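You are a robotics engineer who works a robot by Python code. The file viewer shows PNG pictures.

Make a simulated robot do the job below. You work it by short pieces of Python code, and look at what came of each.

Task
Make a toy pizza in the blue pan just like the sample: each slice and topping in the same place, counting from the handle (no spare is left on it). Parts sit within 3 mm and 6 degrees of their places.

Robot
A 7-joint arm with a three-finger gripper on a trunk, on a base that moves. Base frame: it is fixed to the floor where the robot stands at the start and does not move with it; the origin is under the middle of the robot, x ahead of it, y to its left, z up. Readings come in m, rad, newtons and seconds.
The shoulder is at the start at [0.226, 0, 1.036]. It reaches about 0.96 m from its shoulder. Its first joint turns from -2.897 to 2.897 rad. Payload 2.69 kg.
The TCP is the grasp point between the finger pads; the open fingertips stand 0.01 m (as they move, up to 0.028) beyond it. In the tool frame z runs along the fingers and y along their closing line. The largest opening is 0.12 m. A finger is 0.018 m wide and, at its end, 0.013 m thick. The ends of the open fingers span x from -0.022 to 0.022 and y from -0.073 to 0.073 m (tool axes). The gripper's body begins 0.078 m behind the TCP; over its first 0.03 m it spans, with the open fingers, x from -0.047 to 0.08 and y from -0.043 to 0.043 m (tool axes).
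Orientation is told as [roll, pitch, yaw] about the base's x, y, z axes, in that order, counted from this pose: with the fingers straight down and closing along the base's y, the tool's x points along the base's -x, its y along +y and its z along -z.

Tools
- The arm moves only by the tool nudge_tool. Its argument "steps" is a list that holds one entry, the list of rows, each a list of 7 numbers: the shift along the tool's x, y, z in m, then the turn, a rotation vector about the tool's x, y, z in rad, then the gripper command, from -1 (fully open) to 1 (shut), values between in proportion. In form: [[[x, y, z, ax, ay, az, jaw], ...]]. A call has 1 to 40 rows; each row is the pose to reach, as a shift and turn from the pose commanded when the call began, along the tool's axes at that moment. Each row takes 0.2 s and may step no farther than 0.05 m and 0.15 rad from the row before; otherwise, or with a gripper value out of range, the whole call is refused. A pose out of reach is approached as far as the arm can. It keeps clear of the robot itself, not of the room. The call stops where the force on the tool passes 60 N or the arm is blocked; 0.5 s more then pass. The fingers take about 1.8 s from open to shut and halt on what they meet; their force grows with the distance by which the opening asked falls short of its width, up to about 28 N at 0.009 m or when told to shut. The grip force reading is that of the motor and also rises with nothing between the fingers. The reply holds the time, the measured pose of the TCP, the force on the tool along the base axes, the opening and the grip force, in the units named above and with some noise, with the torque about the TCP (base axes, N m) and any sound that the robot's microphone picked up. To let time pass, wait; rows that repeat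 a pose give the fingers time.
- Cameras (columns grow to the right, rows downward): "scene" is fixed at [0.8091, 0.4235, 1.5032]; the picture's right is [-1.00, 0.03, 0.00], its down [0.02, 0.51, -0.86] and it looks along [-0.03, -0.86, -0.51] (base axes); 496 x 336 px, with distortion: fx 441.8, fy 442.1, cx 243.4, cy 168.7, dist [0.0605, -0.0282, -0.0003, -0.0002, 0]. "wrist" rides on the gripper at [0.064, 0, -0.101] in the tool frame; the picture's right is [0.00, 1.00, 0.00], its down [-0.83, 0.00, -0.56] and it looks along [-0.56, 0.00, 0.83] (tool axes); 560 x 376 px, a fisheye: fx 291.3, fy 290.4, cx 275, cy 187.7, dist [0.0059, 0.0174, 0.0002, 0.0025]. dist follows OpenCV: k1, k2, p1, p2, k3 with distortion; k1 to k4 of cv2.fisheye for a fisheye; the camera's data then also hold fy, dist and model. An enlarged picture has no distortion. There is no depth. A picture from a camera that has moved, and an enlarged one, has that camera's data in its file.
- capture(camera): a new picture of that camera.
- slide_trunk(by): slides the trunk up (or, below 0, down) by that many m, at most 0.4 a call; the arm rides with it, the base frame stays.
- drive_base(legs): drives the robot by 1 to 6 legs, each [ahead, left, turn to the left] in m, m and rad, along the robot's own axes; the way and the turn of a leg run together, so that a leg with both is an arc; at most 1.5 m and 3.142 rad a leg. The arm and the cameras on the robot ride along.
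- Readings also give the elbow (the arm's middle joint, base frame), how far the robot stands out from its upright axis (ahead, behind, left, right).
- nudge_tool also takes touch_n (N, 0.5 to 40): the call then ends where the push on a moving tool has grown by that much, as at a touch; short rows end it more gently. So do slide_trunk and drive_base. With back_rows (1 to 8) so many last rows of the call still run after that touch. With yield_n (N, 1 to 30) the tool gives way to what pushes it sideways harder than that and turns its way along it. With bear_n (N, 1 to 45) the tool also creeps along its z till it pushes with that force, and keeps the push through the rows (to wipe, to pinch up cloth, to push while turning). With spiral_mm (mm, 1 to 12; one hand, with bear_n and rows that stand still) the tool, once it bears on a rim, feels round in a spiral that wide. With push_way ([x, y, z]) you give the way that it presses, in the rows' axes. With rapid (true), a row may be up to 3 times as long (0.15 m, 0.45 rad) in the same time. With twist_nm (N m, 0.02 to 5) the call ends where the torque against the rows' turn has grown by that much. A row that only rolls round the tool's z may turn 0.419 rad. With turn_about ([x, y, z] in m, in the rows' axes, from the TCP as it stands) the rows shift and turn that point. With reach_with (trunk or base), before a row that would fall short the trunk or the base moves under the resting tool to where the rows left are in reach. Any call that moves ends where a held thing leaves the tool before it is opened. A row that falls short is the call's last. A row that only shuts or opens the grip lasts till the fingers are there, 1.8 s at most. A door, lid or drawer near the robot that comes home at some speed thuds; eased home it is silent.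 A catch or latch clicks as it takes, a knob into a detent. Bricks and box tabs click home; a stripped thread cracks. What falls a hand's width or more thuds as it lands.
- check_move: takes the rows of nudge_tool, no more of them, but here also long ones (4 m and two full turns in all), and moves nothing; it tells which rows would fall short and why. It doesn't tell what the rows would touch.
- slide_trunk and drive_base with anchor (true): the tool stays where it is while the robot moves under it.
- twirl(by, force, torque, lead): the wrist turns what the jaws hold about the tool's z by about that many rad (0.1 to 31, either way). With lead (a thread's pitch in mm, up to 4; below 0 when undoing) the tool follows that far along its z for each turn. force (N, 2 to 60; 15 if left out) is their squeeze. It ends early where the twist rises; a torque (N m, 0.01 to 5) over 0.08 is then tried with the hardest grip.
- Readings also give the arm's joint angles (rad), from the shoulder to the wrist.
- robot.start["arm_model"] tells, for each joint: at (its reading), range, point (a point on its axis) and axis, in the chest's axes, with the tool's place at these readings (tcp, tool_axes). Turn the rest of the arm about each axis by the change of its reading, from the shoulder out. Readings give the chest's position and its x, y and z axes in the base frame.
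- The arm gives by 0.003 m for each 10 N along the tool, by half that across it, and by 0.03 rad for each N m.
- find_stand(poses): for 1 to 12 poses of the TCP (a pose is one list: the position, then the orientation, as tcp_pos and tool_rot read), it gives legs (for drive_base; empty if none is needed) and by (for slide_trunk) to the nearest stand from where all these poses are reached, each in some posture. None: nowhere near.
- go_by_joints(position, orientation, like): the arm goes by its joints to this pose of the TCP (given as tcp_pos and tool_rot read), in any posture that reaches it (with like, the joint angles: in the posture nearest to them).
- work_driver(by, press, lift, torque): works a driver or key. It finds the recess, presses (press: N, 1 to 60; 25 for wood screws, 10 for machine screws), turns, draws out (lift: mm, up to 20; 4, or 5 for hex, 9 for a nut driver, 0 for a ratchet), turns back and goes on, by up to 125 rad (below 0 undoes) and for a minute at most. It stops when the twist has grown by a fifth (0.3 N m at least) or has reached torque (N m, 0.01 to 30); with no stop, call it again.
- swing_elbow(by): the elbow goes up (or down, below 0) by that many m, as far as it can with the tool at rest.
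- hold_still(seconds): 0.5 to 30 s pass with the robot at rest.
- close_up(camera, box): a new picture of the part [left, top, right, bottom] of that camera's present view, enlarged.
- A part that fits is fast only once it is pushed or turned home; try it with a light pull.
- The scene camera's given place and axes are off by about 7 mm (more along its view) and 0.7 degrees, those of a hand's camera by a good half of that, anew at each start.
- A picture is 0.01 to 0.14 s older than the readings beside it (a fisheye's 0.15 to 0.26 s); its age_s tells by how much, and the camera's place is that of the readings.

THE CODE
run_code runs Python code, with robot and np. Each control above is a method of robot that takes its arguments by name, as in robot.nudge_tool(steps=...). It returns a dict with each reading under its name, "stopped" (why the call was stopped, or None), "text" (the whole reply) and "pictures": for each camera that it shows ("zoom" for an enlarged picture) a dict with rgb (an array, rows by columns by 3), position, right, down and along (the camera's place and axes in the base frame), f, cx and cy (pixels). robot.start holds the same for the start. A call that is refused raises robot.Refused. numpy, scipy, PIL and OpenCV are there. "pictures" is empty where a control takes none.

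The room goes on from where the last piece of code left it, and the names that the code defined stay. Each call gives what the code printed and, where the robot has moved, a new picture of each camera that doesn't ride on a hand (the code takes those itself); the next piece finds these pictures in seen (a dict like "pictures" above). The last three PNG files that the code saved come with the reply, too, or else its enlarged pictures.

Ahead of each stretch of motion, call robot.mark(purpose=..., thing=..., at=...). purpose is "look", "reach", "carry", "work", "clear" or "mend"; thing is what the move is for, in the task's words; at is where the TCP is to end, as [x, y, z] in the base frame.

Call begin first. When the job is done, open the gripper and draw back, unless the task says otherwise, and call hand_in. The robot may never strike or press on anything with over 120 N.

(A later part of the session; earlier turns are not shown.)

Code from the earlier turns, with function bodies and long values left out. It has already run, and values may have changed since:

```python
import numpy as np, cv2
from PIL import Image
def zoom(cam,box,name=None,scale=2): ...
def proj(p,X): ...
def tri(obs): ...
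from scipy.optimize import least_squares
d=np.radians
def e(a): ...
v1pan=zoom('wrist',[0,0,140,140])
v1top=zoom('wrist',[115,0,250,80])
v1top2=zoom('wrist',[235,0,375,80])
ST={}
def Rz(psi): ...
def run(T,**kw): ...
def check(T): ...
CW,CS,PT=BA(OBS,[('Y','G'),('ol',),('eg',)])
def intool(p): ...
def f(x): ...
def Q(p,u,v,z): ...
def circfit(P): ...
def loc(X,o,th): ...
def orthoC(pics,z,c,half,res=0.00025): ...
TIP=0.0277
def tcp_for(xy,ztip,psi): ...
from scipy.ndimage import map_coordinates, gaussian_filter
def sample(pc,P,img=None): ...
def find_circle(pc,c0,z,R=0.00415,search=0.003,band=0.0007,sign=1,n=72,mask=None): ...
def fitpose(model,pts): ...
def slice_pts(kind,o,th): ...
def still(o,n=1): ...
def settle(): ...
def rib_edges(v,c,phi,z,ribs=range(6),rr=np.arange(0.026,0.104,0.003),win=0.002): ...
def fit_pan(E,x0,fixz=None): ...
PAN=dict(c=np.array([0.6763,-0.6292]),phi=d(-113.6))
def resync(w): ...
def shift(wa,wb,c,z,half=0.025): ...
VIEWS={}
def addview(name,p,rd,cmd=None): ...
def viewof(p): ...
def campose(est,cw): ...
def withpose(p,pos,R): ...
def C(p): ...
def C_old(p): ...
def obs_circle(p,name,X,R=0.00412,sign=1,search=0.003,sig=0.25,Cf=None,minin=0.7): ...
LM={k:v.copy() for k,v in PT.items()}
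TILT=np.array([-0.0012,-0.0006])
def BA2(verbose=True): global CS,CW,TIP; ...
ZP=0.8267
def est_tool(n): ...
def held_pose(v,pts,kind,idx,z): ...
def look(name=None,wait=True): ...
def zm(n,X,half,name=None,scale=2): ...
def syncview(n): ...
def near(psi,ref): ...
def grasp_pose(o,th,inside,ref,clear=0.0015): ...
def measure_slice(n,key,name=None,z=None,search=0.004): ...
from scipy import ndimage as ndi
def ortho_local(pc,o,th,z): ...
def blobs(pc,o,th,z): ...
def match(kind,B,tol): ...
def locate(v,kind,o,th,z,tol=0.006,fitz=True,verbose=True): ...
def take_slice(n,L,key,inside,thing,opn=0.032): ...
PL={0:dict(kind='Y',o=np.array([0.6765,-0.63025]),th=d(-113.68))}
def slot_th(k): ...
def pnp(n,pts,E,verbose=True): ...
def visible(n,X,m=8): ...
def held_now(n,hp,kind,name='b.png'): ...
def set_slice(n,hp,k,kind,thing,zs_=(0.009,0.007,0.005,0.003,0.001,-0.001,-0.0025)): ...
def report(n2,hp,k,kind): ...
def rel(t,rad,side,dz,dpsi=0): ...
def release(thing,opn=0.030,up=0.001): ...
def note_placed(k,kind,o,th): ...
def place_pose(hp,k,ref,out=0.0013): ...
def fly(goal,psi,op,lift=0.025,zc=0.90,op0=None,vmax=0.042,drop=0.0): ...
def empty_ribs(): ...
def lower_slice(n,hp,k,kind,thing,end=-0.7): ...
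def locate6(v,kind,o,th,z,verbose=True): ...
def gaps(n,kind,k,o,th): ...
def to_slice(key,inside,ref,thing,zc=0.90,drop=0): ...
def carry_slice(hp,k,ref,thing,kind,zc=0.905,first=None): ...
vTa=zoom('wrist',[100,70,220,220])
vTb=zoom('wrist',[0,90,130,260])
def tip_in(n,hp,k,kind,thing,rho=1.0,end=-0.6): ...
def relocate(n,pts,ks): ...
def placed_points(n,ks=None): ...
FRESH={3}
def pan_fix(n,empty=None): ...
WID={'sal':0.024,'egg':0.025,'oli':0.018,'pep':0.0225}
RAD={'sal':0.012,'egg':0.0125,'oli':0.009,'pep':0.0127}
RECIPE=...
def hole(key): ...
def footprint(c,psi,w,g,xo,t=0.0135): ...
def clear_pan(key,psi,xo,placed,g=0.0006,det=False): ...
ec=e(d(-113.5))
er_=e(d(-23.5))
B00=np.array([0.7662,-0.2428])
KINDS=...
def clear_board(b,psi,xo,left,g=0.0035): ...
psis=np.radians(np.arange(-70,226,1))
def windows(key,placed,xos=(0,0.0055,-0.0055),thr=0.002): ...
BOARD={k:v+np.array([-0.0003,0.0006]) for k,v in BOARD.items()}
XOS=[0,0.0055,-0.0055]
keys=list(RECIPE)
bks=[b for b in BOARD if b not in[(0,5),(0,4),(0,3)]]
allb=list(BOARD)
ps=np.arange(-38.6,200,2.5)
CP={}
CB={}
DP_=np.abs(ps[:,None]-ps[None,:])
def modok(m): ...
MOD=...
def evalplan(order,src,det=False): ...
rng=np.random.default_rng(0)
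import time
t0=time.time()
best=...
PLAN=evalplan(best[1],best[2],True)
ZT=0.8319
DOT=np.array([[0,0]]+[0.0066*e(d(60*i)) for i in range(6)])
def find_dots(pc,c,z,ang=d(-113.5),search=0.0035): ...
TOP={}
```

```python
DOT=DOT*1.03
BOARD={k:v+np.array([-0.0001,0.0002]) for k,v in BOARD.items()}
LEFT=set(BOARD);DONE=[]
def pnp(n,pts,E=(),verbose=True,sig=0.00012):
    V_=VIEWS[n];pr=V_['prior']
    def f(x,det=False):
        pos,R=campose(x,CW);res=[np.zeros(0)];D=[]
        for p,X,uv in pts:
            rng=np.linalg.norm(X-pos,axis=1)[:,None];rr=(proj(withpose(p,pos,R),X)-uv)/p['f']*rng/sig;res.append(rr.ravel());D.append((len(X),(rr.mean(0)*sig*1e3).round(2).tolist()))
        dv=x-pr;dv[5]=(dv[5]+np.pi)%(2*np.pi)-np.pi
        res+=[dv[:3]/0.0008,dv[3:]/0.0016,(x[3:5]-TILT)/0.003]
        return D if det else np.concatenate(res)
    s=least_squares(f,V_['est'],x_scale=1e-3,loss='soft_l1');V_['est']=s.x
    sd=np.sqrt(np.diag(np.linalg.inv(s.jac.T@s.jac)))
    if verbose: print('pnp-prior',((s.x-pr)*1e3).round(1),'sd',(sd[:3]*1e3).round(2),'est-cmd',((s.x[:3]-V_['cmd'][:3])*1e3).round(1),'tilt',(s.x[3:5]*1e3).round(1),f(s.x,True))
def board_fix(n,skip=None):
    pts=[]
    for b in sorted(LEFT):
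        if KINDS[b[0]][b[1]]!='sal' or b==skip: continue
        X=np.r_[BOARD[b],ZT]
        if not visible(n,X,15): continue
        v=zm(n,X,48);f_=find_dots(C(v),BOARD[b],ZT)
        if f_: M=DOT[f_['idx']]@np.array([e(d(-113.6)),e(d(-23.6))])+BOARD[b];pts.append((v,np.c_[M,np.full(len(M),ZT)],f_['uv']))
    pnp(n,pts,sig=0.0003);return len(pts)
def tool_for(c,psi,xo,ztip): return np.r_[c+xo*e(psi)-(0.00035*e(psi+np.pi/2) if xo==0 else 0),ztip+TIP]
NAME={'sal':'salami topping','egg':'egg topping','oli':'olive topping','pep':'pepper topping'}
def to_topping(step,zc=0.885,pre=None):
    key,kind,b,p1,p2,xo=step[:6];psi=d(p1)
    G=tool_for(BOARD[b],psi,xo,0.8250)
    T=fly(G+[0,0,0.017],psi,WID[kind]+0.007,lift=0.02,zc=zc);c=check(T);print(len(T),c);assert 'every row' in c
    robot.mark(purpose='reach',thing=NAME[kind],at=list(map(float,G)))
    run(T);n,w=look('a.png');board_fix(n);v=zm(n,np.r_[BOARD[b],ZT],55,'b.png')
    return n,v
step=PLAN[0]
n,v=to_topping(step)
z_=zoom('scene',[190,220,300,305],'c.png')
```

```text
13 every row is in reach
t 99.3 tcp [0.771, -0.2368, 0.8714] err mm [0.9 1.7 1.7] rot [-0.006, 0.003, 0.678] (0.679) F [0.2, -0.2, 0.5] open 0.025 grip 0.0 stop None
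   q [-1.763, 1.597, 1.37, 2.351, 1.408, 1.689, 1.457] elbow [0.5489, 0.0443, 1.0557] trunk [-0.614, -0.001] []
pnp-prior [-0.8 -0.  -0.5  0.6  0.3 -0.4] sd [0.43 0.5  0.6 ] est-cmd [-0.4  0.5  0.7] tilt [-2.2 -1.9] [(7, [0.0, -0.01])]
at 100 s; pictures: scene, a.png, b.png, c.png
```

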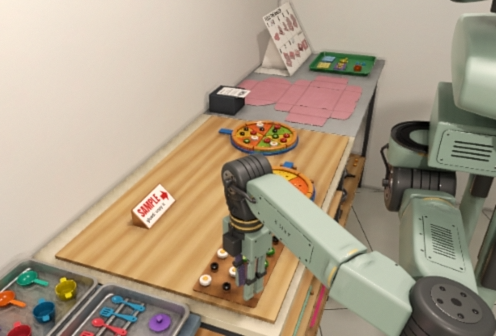

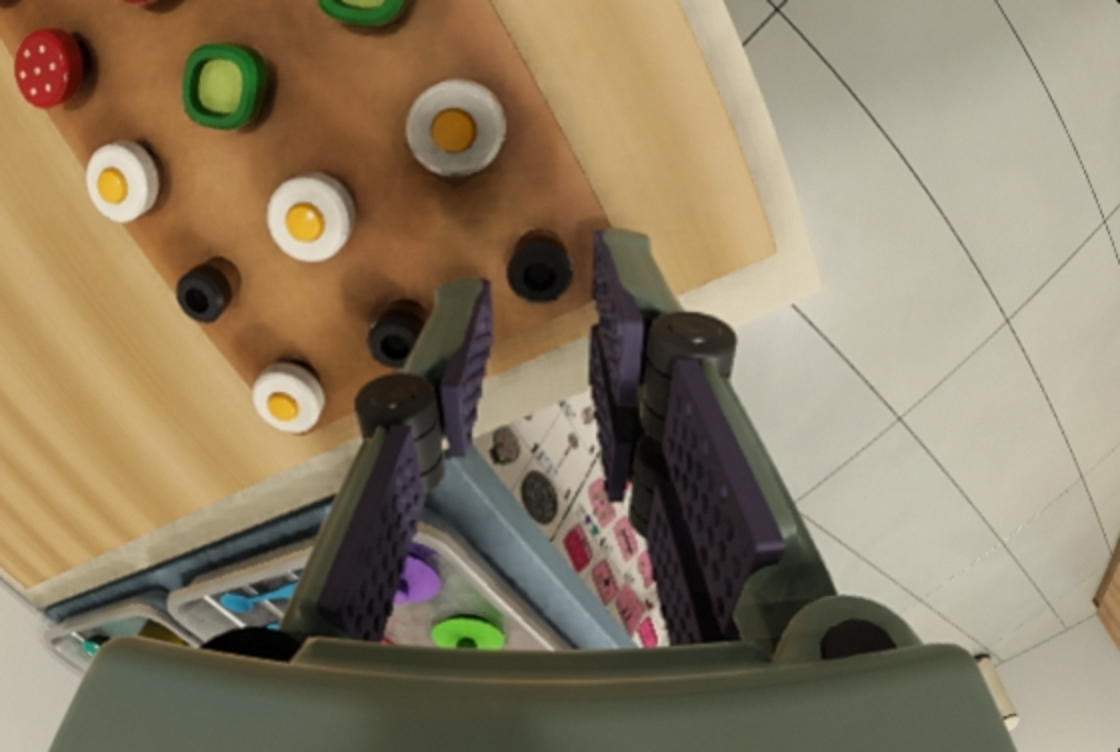

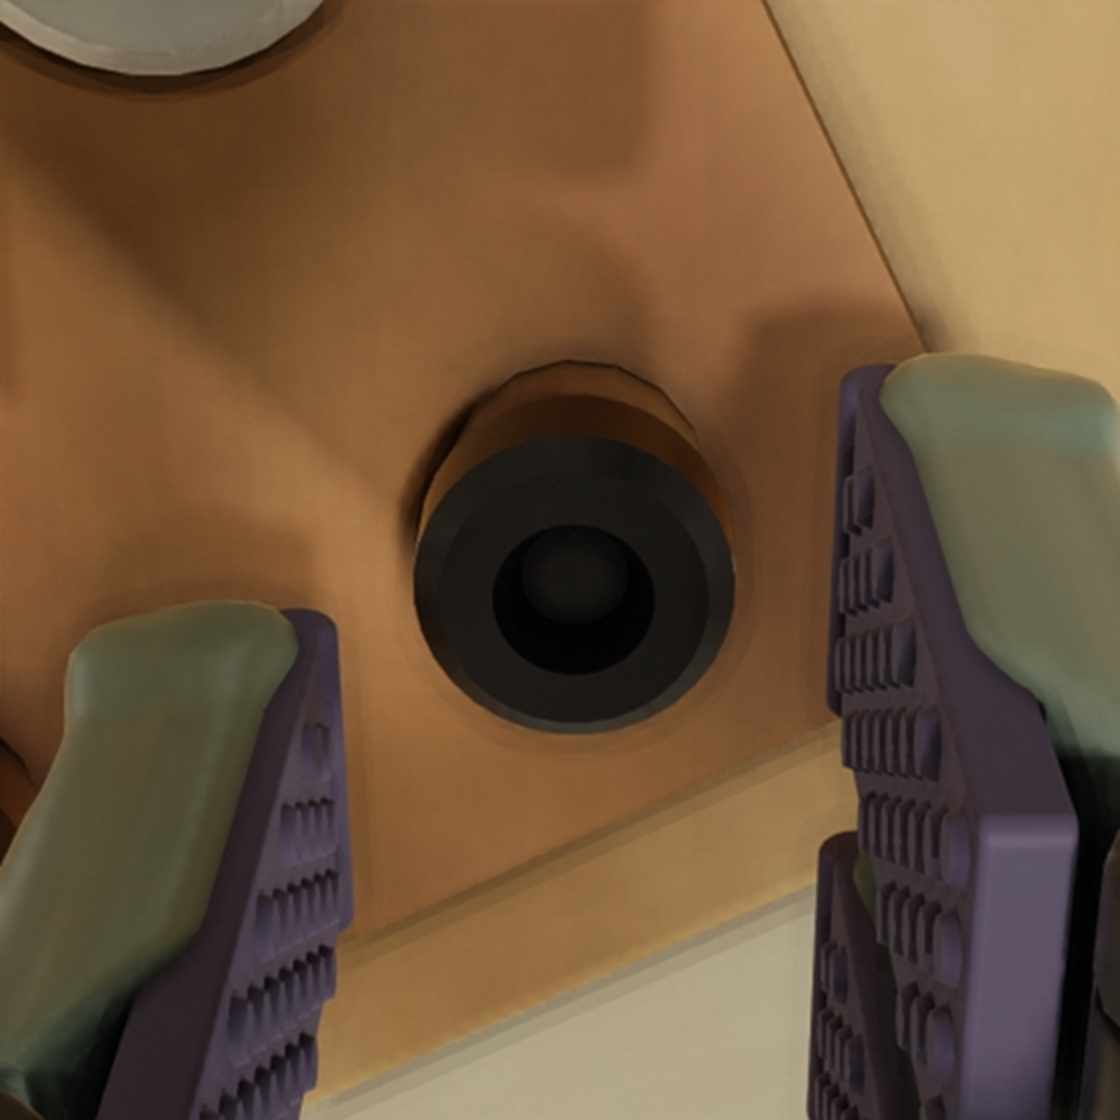

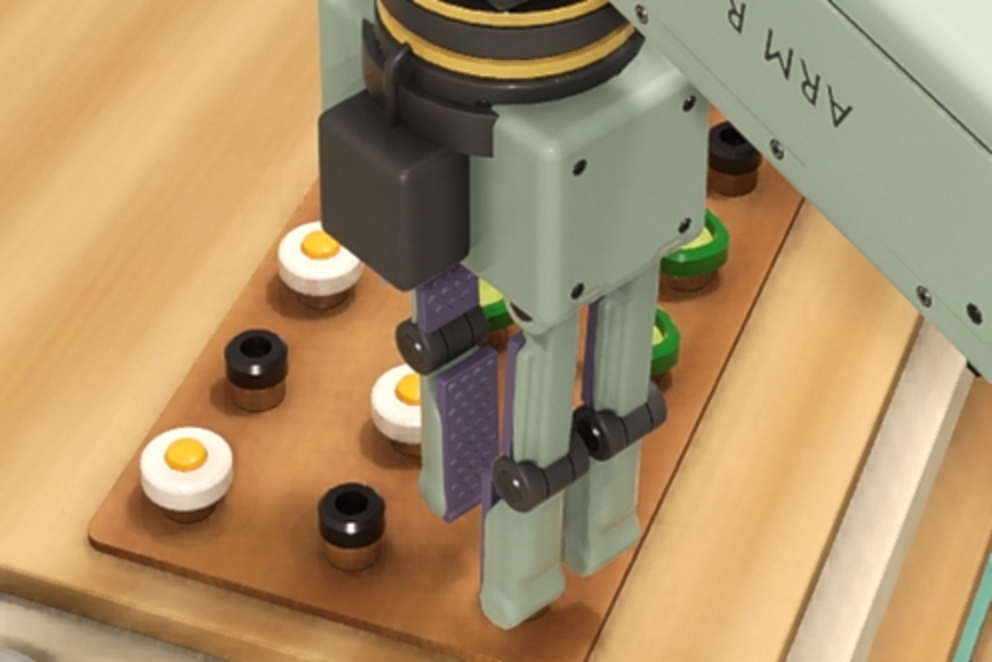

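```python
ZTOP={'sal':0.8319,'oli':0.8315,'egg':0.8315,'pep':0.8315}
def find_olive(pc,c,z,search=0.003):
    c,R,rms,inl=find_circle(pc,c,z,R=0.0044,search=search,band=0.0006)
    return dict(c=c,R=R,rms=rms,inl=inl)
print(find_olive(C(v),BOARD[(0,0)],0.8315),BOARD[(0,0)])
for vv,b in [(vTa,(1,5)),(v1top,(1,5)),(v1top2,(2,1)),(v1top2,(1,0)),(zm(n,np.r_[BOARD[(2,1)],ZT],48),(2,1))]:
    f_=find_olive(C(vv),BOARD[b],0.8315);print(b,viewof(vv),((f_['c']-BOARD[b])*1e3).round(2),round(f_['R']*1e3,2),f_['inl'])
for b in [(0,1),(1,1),(2,2),(2,0)]:
    vv=zm(n,np.r_[BOARD[b],ZT],48);f_=find_circle(C(vv),BOARD[b],0.8315,R=0.0058,search=0.003,sign=1);print(b,((f_[0]-BOARD[b])*1e3).round(2),np.round(f_[1:],4))
ims=[orthoC([zm(n,np.r_[BOARD[b],ZT],55)],0.8315,BOARD[b],0.02,0.00008) for b in [(0,1),(1,1),(1,2)]]
for im in ims: cv2.circle(im,(250,250),int(0.0125/0.00008),(255,0,0),1);cv2.circle(im,(250,250),int(0.0058/0.00008),(255,0,0),1)
Image.fromarray(np.hstack([i[:500,:500] for i in ims])).save('a.png')
```

```text
{'c': array([ 0.76627459, -0.24164144]), 'R': np.float64(0.0044979718941785376), 'rms': np.float64(0.009169525541494625), 'inl': np.float64(1.0)} [ 0.7658 -0.242 ]
(1, 5) 28 [-0.63  0.49] 4.47 1.0
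(1, 5) 1 [-0.12 -0.05] 4.45 1.0
(2, 1) 1 [ 0.22 -0.21] 4.44 1.0
(1, 0) 1 [ 0.36 -0.13] 4.45 1.0
(2, 1) 43 [ 0.51 -0.17] 4.48 1.0
(0, 1) [0.11 0.73] [0.0059 0.0942 0.5833]
(1, 1) [ 0.47 -0.01] [0.006  0.0655 0.9583]
(2, 2) [ 0.37 -0.24] [0.006  0.0507 0.7361]
(2, 0) [ 0.72 -0.06] [0.006  0.0468 0.7083]
at 100 s; pictures: a.png
```

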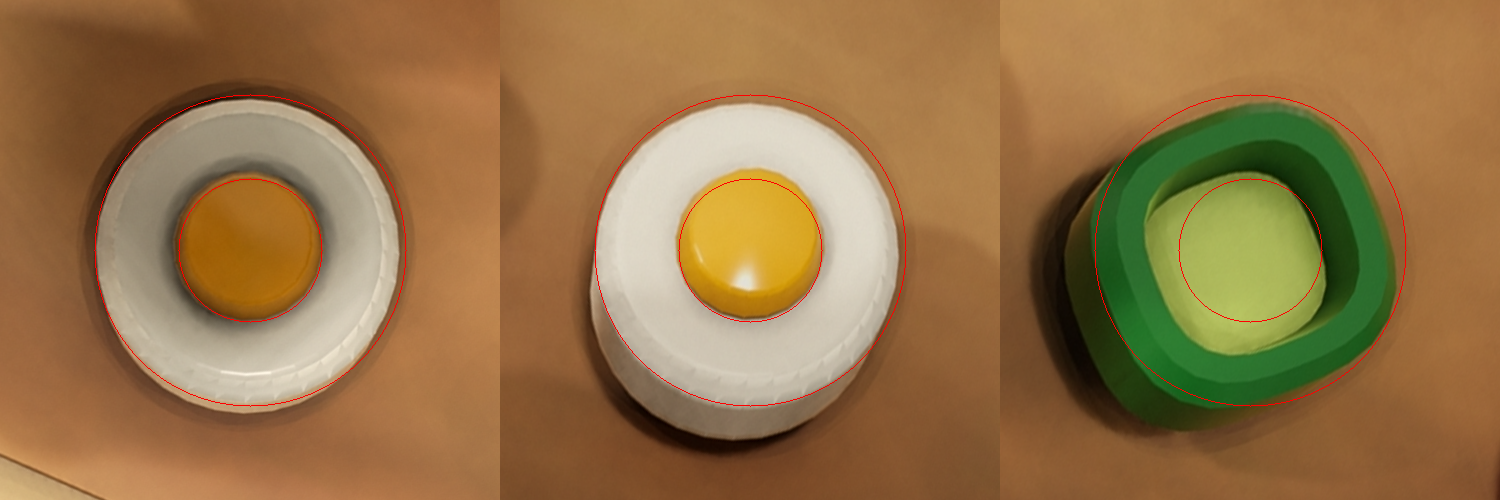

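```python
def meas_top(v,kind,c,z):
    pc=C(v)
    if kind=='oli':
        f_=find_olive(pc,c,z);return (f_['c'],f_['R']/0.0045,None) if f_['inl']>0.7 else None
    if kind=='sal':
        f_=find_dots(pc,c,z,ang=ST.get('ang',d(-113.6)));return (f_['c'],f_['sc'],f_['th']) if f_ else None
    return MEAS[kind](pc,c,z)
def grip_topping(n,v,step):
    key,kind,b,p1,p2,xo=step[:6]
    m=meas_top(v,kind,BOARD[b],ZTOP[kind]);print('seen',((m[0]-BOARD[b])*1e3).round(2),'scale',round(m[1],4))
    c=m[0];syncview(n);psi=near(d(p1),ST['psi']);G=tool_for(c,psi,xo,0.8248)
    print('move',((G-ST['p'])*1e3).round(1));dz=ST['p'][2]-G[2];op=ST['open']
    robot.mark(purpose='reach',thing=NAME[kind],at=list(map(float,G)))
    r=run(np.array([[*(G+[0,0,dz*f_]),psi,op] for f_ in (0.72,0.45,0.2,0.05,0)]),touch_n=4)
    if r['stopped']: return None
    n2,w=look(wait=False);v2=zm(n2,np.r_[c,ZT],55,'a.png');m=meas_top(v2,kind,c,ZTOP[kind])
    if m is None or np.linalg.norm(m[0]-c)>0.004: print('moved?');return None
    r=run(still(WID[kind]-0.008,2))
    n3,w=look(wait=False);board_fix(n3,skip=b);v3=zm(n3,np.r_[c,ZT],55,'b.png');m=meas_top(v3,kind,c,ZTOP[kind]);t,R=est_tool(n3)
    ht=R.T@(np.r_[m[0],ZTOP[kind]]-t);print('held mm',(ht*1e3).round(2),'scale',round(m[1],4),'z by scale',round(((C(v3)['position'][2]-ZTOP[kind])*(1-1/m[1]))*1e3,2))
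    return n3,ht,m
res=grip_topping(n,v,step)
```

```text
seen [0.47 0.36] scale 0.9995
move [  0.9  -0.1 -17.9]
t 101.2 tcp [0.7716, -0.238, 0.8539] err mm [1.  0.2 1.4] rot [-0.001, -0.002, 0.682] (0.679) F [-1.3, -0.1, 0.3] open 0.025 grip 0.1 stop None
   q [-1.761, 1.58, 1.417, 2.354, 1.457, 1.67, 1.457] elbow [0.5506, 0.0451, 1.0484] trunk [-0.614, -0.001] []
t 102.8 tcp [0.7716, -0.238, 0.8539] err mm [1.  0.2 1.4] rot [-0.001, -0.002, 0.682] (0.679) F [-0.3, 0.1, 0.3] open 0.0178 grip 19.5 stop None
   q [-1.761, 1.58, 1.417, 2.354, 1.457, 1.67, 1.459] elbow [0.5506, 0.0451, 1.0484] trunk [-0.614, -0.001] []
pnp-prior [0.  0.  0.  0.3 0.4 0. ] sd [0.8 0.8 0.8] est-cmd [ 1.6 -0.2  0.9] tilt [-2.2 -2.1] []
held mm [ 6.72  0.03 21.89] scale 1.0022 z by scale 0.28
at 103 s; pictures: scene, a.png, b.png
```

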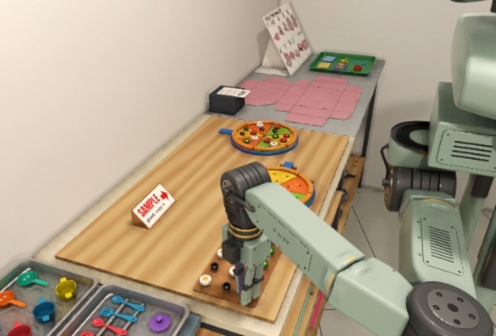

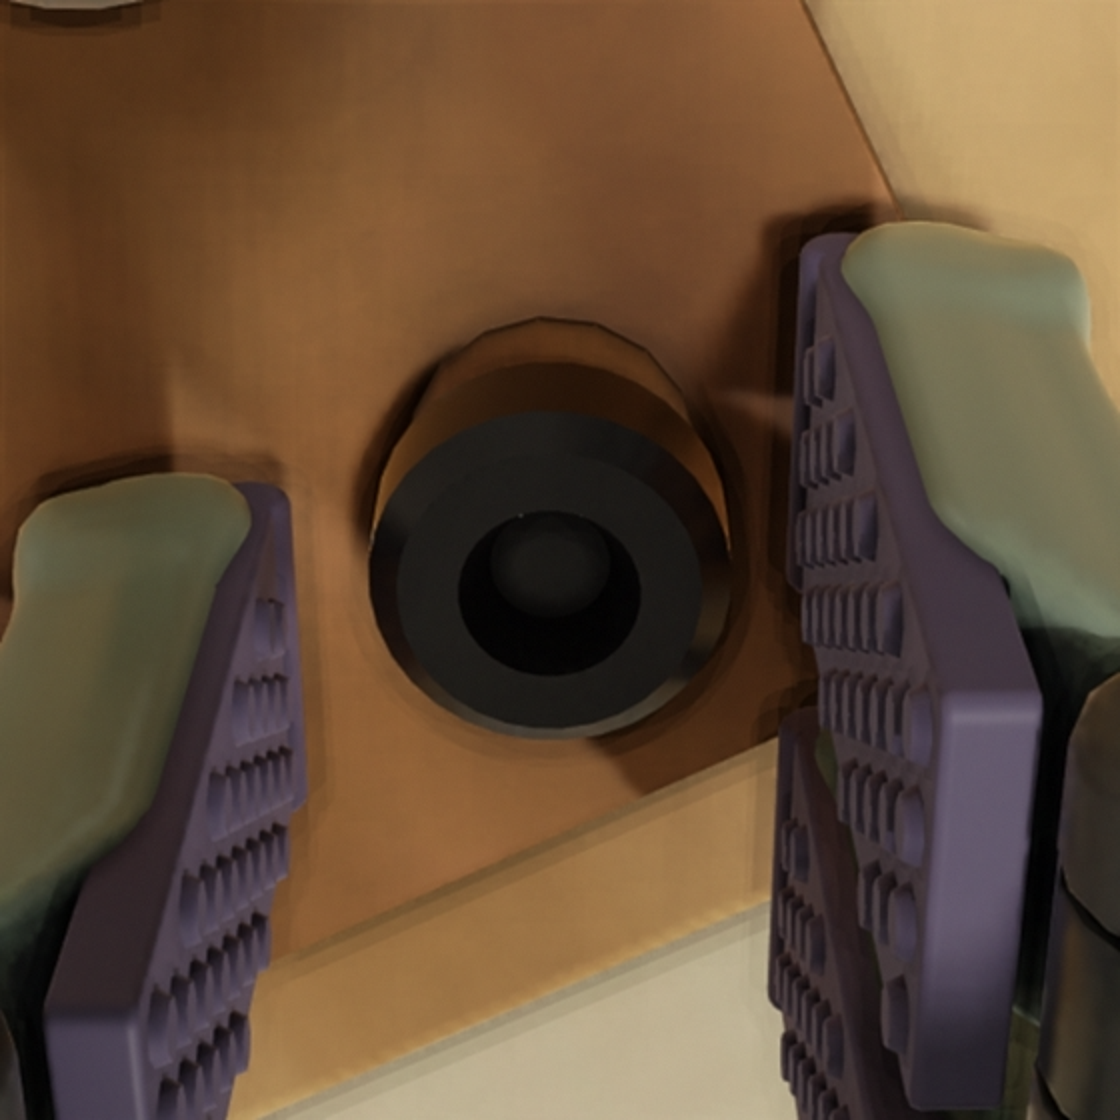

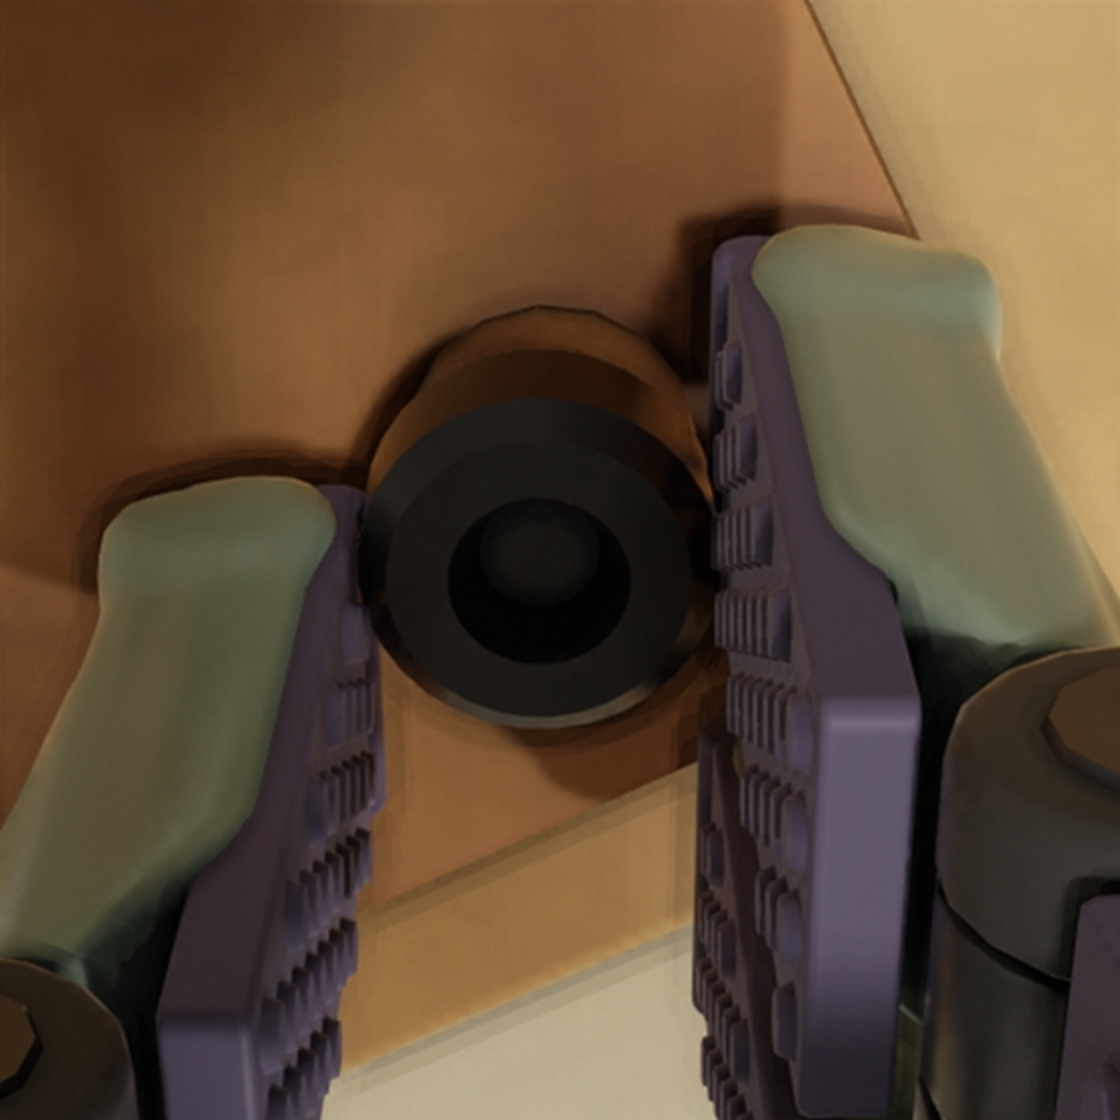

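```python
TH=0.0084   # topping height
def pan_fix(n,empty=None,verbose=True):
    pts,kk=placed_points(n)
    old=[p for p,k in zip(pts,kk) if k not in FRESH]
    if len(old)<2: old=pts
    pnp(n,old,verbose=False)
    for k,o,th,dv in relocate(n,pts,kk):
        if k in FRESH and len(old)<len(pts):
            print('slot',k,'updated by',round(dv*1e3,2),'radial,side',(loc(o,PAN['c'],slot_th(k))*1e3).round(2));PL[k].update(o=o,th=th);FRESH.discard(k)
    if verbose: print('slots seen',kk,end=' ')
    pnp(n,old,verbose=verbose)
def seat_pose(c,ht,psi): return np.r_[c,ZP+TH]-Rz(psi)@ht
def carry_topping(n3,ht,step,hover=0.0125):
    key,kind,b,p1,p2,xo=step[:6];syncview(n3);psi=near(d(p2),ST['psi'])
    S_=seat_pose(hole(key),ht,psi);goal=S_+[0,0,hover];p0=ST['p'].copy();op=ST['open'];s0=ST['psi']
    T0=np.array([[*(p0+[0,0,z]),s0,op] for z in (0.004,0.012)])
    ST['p']=T0[-1,:3].copy();T=fly(goal,psi,op,lift=0.012,zc=0.892,vmax=0.04,drop=0.012);ST['p']=p0
    T=np.vstack([T0,T]);c=check(T);print(len(T),c);assert 'every row' in c
    robot.mark(purpose='carry',thing=NAME[kind],at=list(map(float,S_)))
    r=run(T);LEFT.discard(b)
    return aim(ht,step)
def aim(ht,step,name='b.png'):
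    key,kind=step[:2];n,w=look('a.png');pan_fix(n);t,R=est_tool(n);X=t+R@ht
    v=zm(n,X,70,name);m=meas_top(v,kind,X[:2],X[2])
    if m is None: print('topping not seen');return n,None,None
    h2=R.T@(np.r_[m[0],X[2]]-t);c=hole(key)
    hs=find_circle(C(v),c,ZP,search=0.001)
    print('slip',((h2-ht)*1e3).round(2),'scale',round(m[1],4),'| hole seen',((hs[0]-c)*1e3).round(2),round(hs[1]*1e3,2),round(hs[3],2),'| off mm',((m[0]-c)*1e3).round(2),'height',round((X[2]-ZP-TH)*1e3,2),'F',VIEWS[n]['F'])
    return n,h2,m
n3,ht,m=res;ht=ht-[0,0,0.0002]
n,ht,m=carry_topping(n3,ht,step)
z_=zoom('scene',[195,250,275,305],'c.png')
```

```text
19 every row is in reach
t 107.0 tcp [0.6322, -0.684, 0.8682] err mm [-2.9  1.1 -1.1] rot [-0.001, -0.002, 0.682] (0.679) F [-0.4, 0.6, 0.0] open 0.0178 grip 19.3 stop None
   q [-0.339, 1.848, 1.564, 2.046, 1.321, 1.45, 0.365] elbow [0.7845, -0.3567, 1.139] trunk [-0.614, -0.001] []
slot 5 updated by 0.14 radial,side [ 0.52 -0.38]
slots seen [0, 4, 1, 5] pnp-prior [-1.3  0.4 -0.5 -2.  -0.9 -1.8] sd [0.04 0.08 0.11] est-cmd [-4.   1.  -1.5] tilt [-4.4 -2.2] [(11, [0.06, 0.04]), (31, [-0.01, 0.01]), (13, [-0.01, -0.04])]
slip [ 0.11 -0.02 -0.  ] scale 0.9981 | hole seen [0.77 0.15] 4.06 0.38 | off mm [-3.99  0.9 ] height 10.98 F [-0.2, -0.6, -0.5]
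at 108 s; pictures: scene, a.png, b.png, c.png
```

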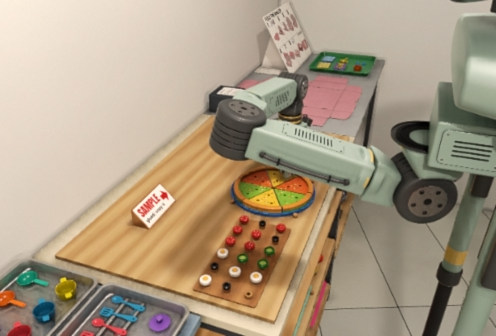

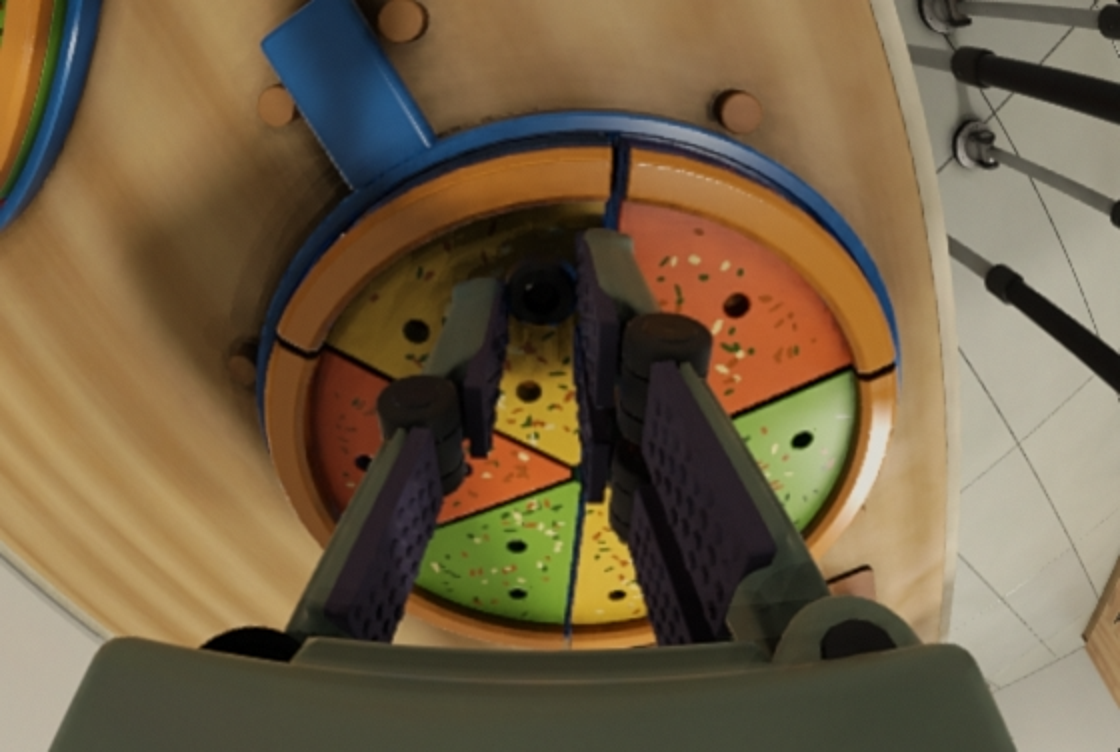

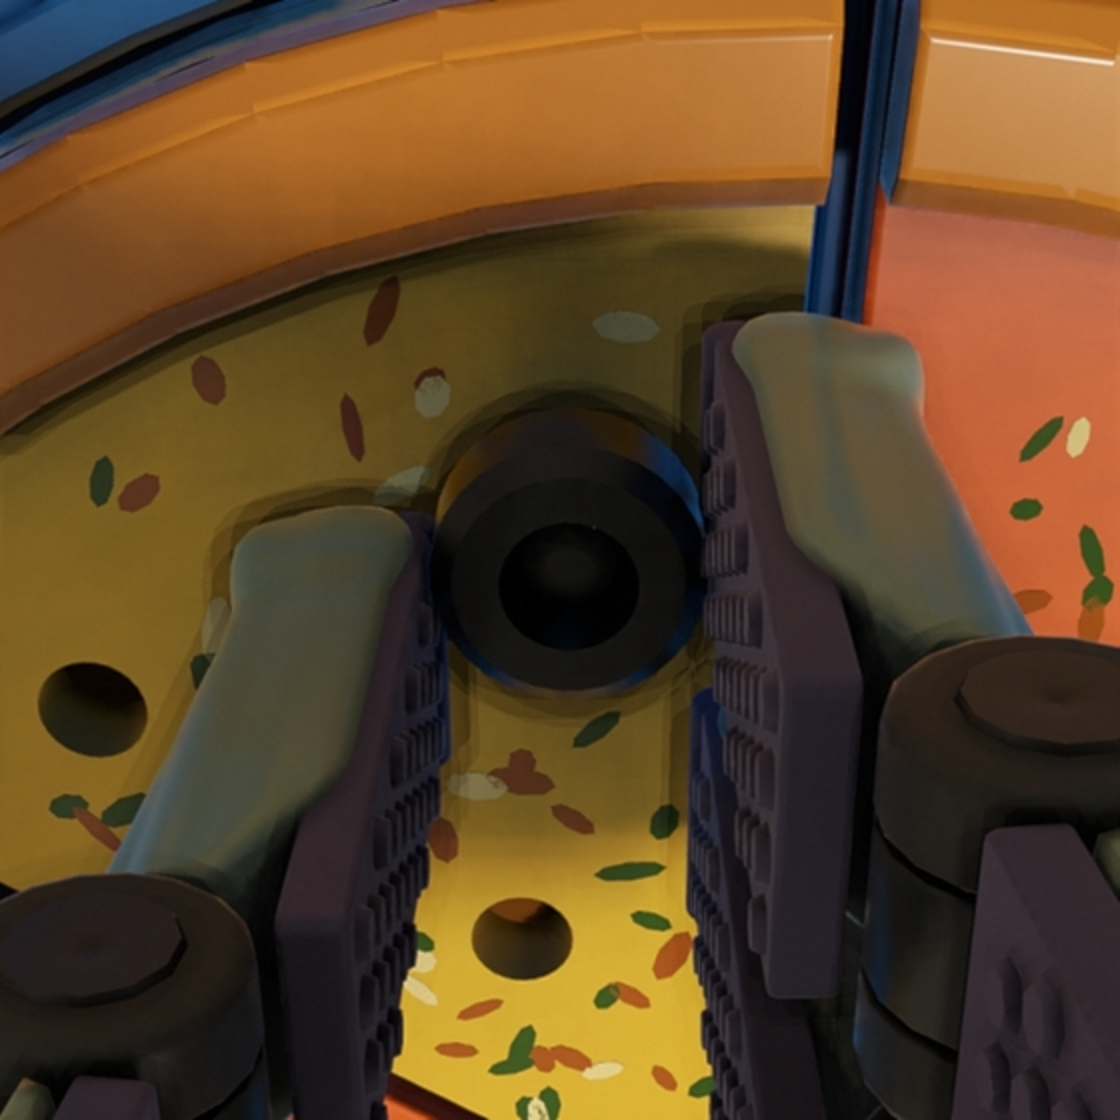

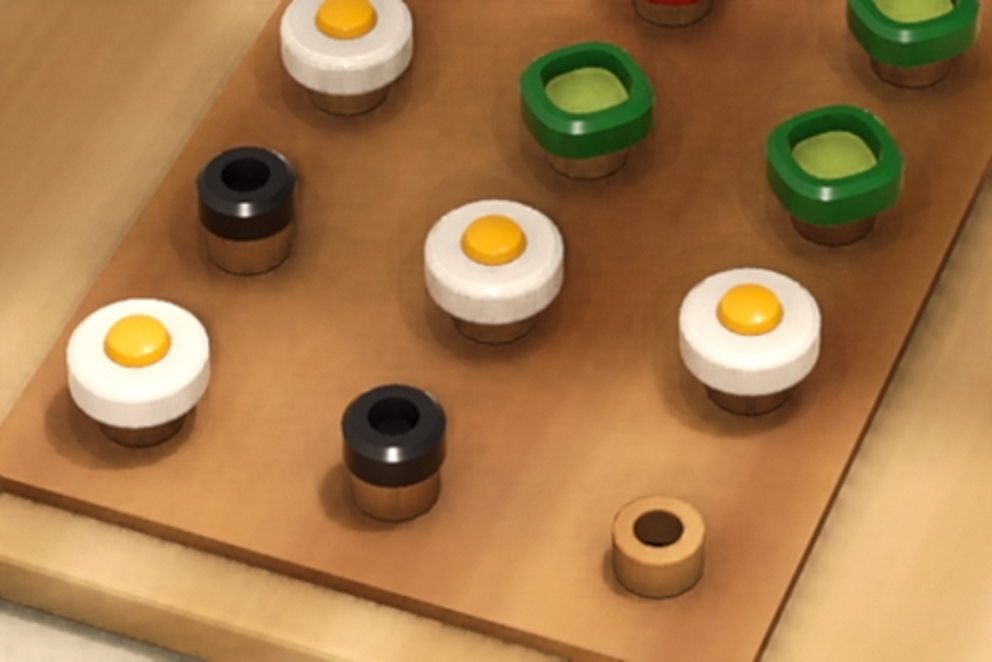

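```python
def syncpos(n): ST['p']=VIEWS[n]['est'][:3].copy()
def insert(n,ht,step,hs=(9.5,8,6.5,5,3.5,2,0.5,-0.8),touch=3,gain=1.0):
    key,kind=step[:2];syncpos(n);t,R=est_tool(n);X=t+R@ht;c=hole(key)
    S_=ST['p']+np.r_[(c-X[:2])*gain,ZP+TH-X[2]];h0=(X[2]-ZP-TH)*1e3
    hs=[h0-0.4]+[x for x in hs if x<h0-1]
    robot.mark(purpose='carry',thing=NAME[kind],at=list(map(float,S_)))
    r=run(np.array([[*(S_+[0,0,x*1e-3]),ST['psi'],ST['open']] for x in hs]),touch_n=touch) 
    return aim(ht,step)
def sync(r):   # after a stop only the height is unknown; the heading stays as commanded
    ST['p']=np.array(r['tcp_pos'],float)
ST['psi']-=0.005;ST['R']=Rz(ST['psi'])
n,ht,m=insert(n,ht,step)
```

```text
t 110.0 tcp [0.6373, -0.6857, 0.8576] err mm [ 2.2 -0.7  1.6] rot [-0.001, -0.002, 0.682] (0.674) F [0.3, 0.5, -0.6] open 0.0178 grip 19.3 stop stopped in row 9: the force on the tool changed by as much as was asked; the commanded pose now lies on the row's line, as far along as the tool got
   q [-0.339, 1.834, 1.587, 2.04, 1.344, 1.438, 0.374] elbow [0.782, -0.354, 1.135] trunk [-0.616, -0.003] []
no match
slots seen [4, 1, 2, 5] pnp-prior [-0.9 -0.2  0.2 -0.6 -0.3 -1.8] sd [0.04 0.05 0.09] est-cmd [-1.4  0.3  0.3] tilt [-3.4 -1.8] [(32, [0.0, -0.0]), (16, [0.01, -0.04]), (7, [-0.04, 0.05]), (8, [0.01, 0.04])]
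slip [ 0.  0. -0.] scale 0.9986 | hole seen [-1.37  0.84] 4.32 0.39 | off mm [ 0.81 -0.43] height 1.14 F [0.3, 0.6, 0.8]
at 111 s; pictures: scene, a.png, b.png
```

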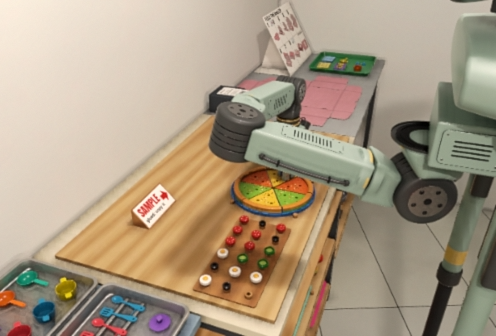

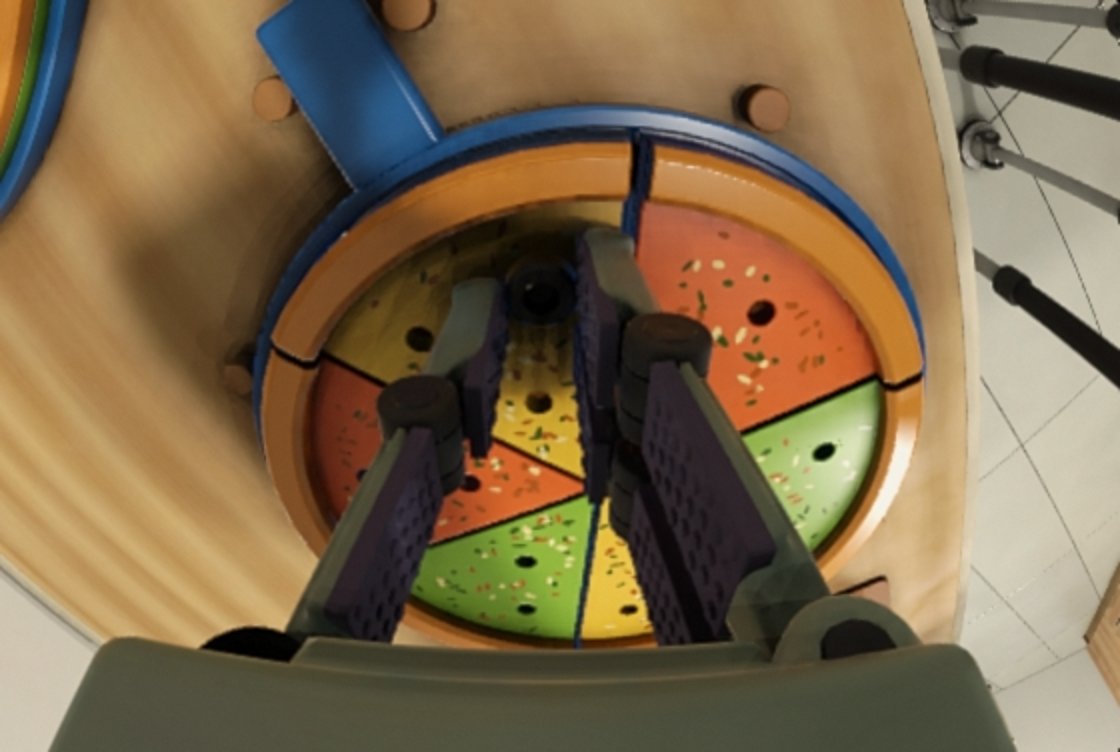

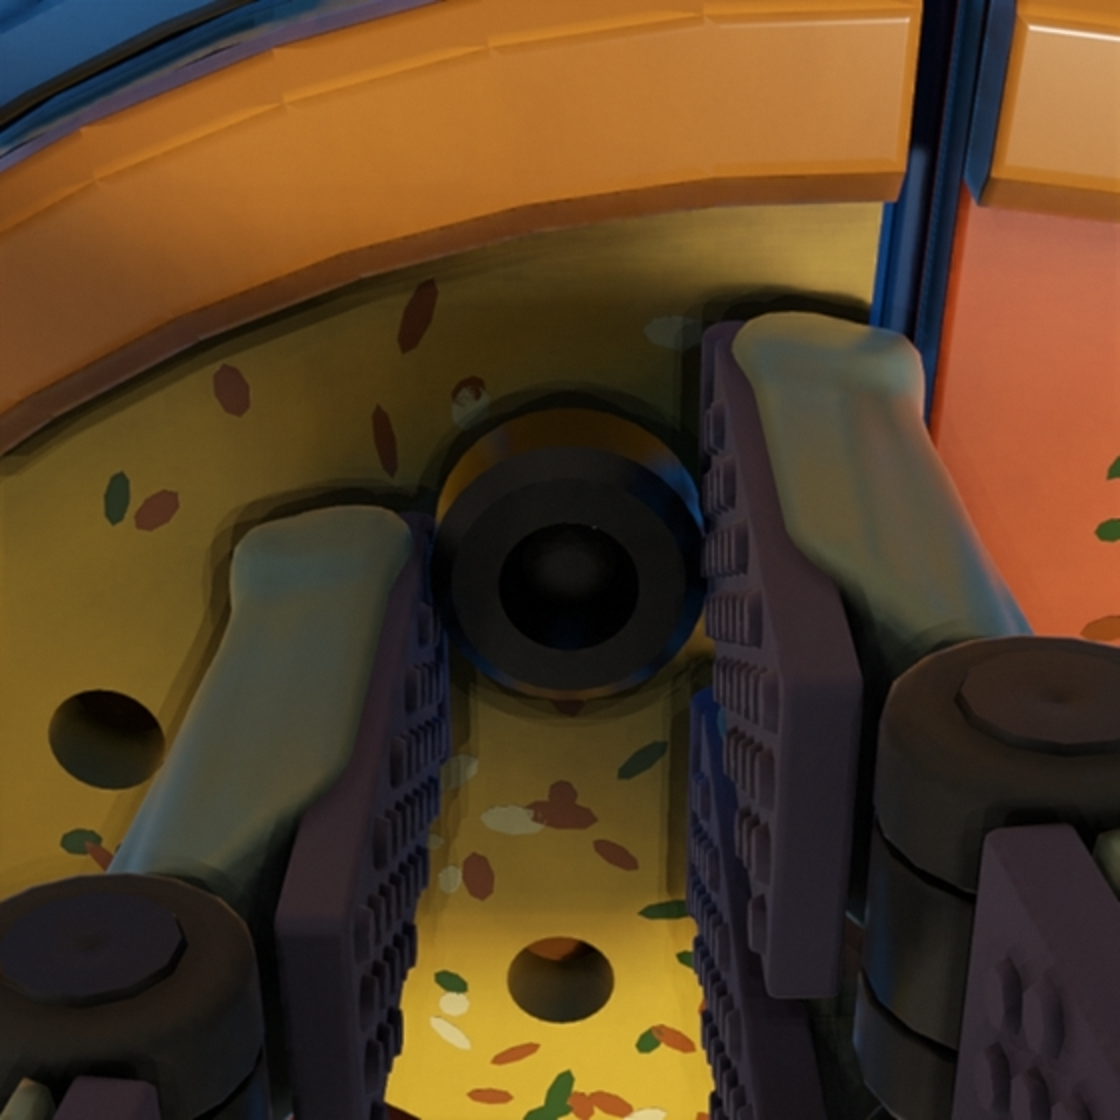

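```python
syncpos(n)
robot.mark(purpose='work',thing=NAME['oli'],at=list(map(float,ST['p']-[0,0,0.001])))
r=run(np.array([[*(ST['p']-[0,0,z]),ST['psi'],ST['open']] for z in (0.002,0.004)]))
print(r['text'])
n,ht2,m=aim(ht,step)
```

```text
t 111.3 tcp [0.6364, -0.6857, 0.8564] err mm [ 0.5 -0.3  2.5] rot [-0.001, -0.002, 0.682] (0.674) F [0.2, -0.7, 2.2] open 0.0178 grip 19.3 stop None
   q [-0.339, 1.834, 1.588, 2.04, 1.346, 1.438, 0.374] elbow [0.7834, -0.3572, 1.1321] trunk [-0.616, -0.003] []
time_s: 111.3
tcp_pos: [0.6364, -0.6857, 0.8564]
tool_rot: [-0.001, -0.002, 0.682]
ft_force: [0.2, -0.7, 2.2]
wrist_torque: [0.04, 0.0, 0.0]
opening: 0.0178
finger_force: 19.3
joint angles: [-0.339, 1.834, 1.588, 2.04, 1.346, 1.438, 0.374]
elbow: [0.7834, -0.3572, 1.1321]
joints allow a turn about the tool's z of: [2.618, -3.491]
trunk travel left (down, up): [-0.616, -0.003]
robot x, y, heading: [0.2285, -0.2084, -0.403]
stands out: [0.64, 0.306, 0.306, 0.36]
chest position: [0.3452, -0.2602, 1.0385]
chest axes: [[0.9196, -0.3929, 0.0001], [0.3929, 0.9196, -0.0001], [-0.0001, 0.0001, 1.0]]
no match
slots seen [0, 4, 1, 2, 5] pnp-prior [-1.2  0.6 -0.5 -1.6 -1.5 -1.2] sd [0.04 0.05 0.09] est-cmd [0.1 0.2 2.1] tilt [-3.7 -1.6] [(7, [0.67, 0.21]), (32, [-0.02, -0.01]), (16, [-0.02, -0.07]), (6, [0.01, 0.05]), (8, [-0.01, 0.02])]
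slip [ 0. -0. -0.] scale 1.0001 | hole seen [ 1.78 -0.25] 4.9 0.51 | off mm [ 0.95 -0.2 ] height -0.79 F [-0.1, -0.3, 3.1]
at 112 s; pictures: scene, a.png, b.png
```

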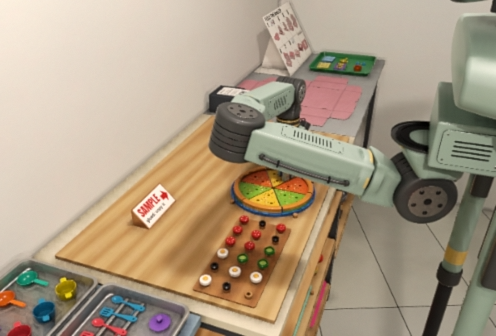

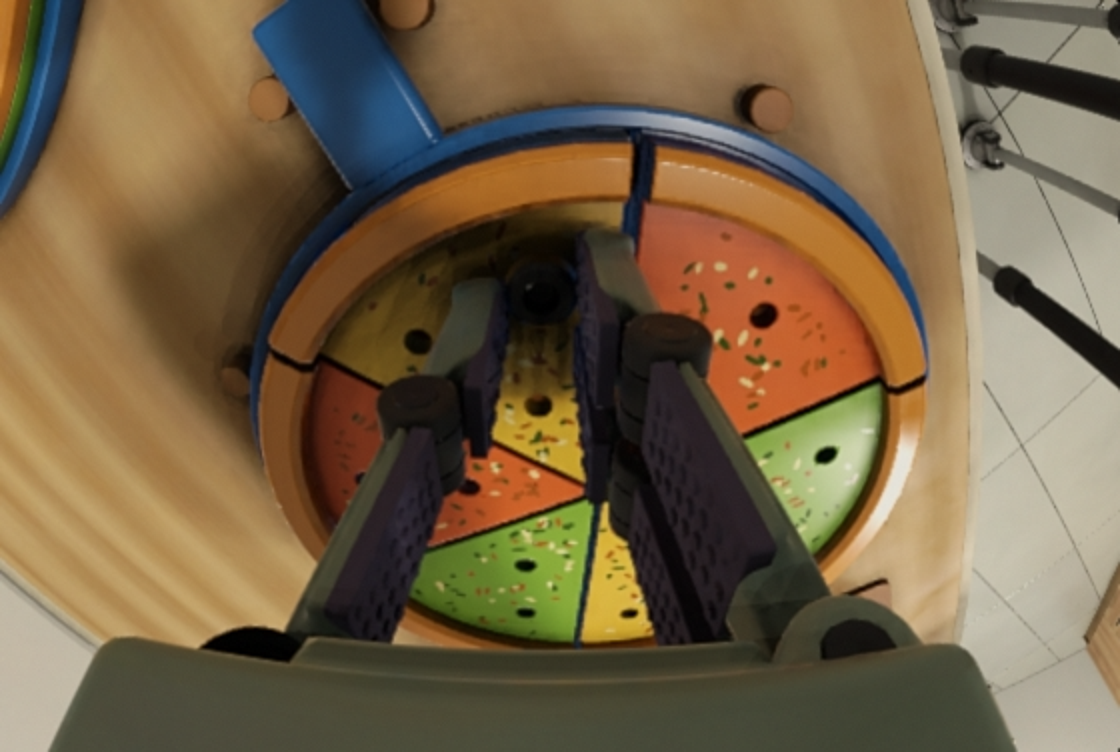

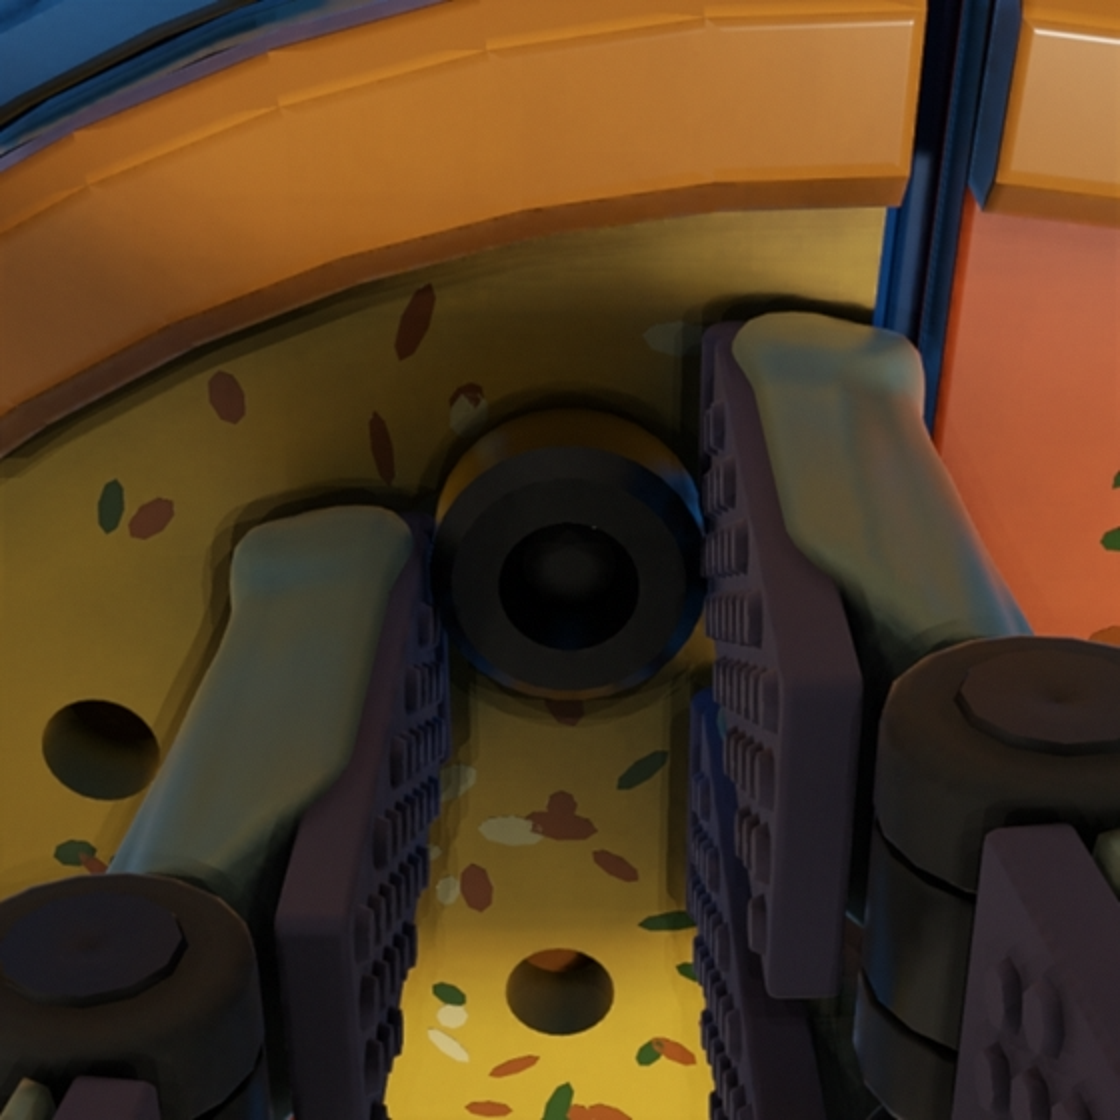

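```python
r=run(np.array([[*(ST['p']-[0,0,0.0025]),ST['psi'],ST['open']]]));print([l for l in r['text'].split('\n')][-2:])
FRESH.add(0)
n,ht2,m=aim(ht,step)
```

```text
t 112.2 tcp [0.6364, -0.6857, 0.8563] err mm [ 0.5 -0.3  4.9] rot [-0.003, 0.0, 0.682] (0.674) F [0.5, 0.2, 7.7] open 0.0178 grip 19.5 stop None
   q [-0.339, 1.833, 1.59, 2.04, 1.347, 1.436, 0.374] elbow [0.7825, -0.3578, 1.1335] trunk [-0.616, -0.003] []
['chest position: [0.3451, -0.26, 1.0386]', 'chest axes: [[0.9196, -0.3929, 0.0004], [0.3929, 0.9196, -0.0003], [-0.0003, 0.0004, 1.0]]']
no match
slot 0 updated by 0.77 radial,side [1.61 0.93]
slots seen [0, 4, 1, 2, 5] pnp-prior [-1.2  0.5 -0.4 -0.4 -1.  -0.8] sd [0.04 0.05 0.09] est-cmd [0.1 0.1 4.5] tilt [-3.7 -0.7] [(32, [-0.0, 0.0]), (15, [-0.0, -0.03]), (7, [-0.02, 0.04]), (8, [0.04, 0.03])]
slip [ 0.01 -0.    0.  ] scale 0.9995 | hole seen [1.53 0.36] 4.95 0.49 | off mm [0.72 0.42] height -0.84 F [0.5, 0.0, 7.3]
at 113 s; pictures: scene, a.png, b.png
```

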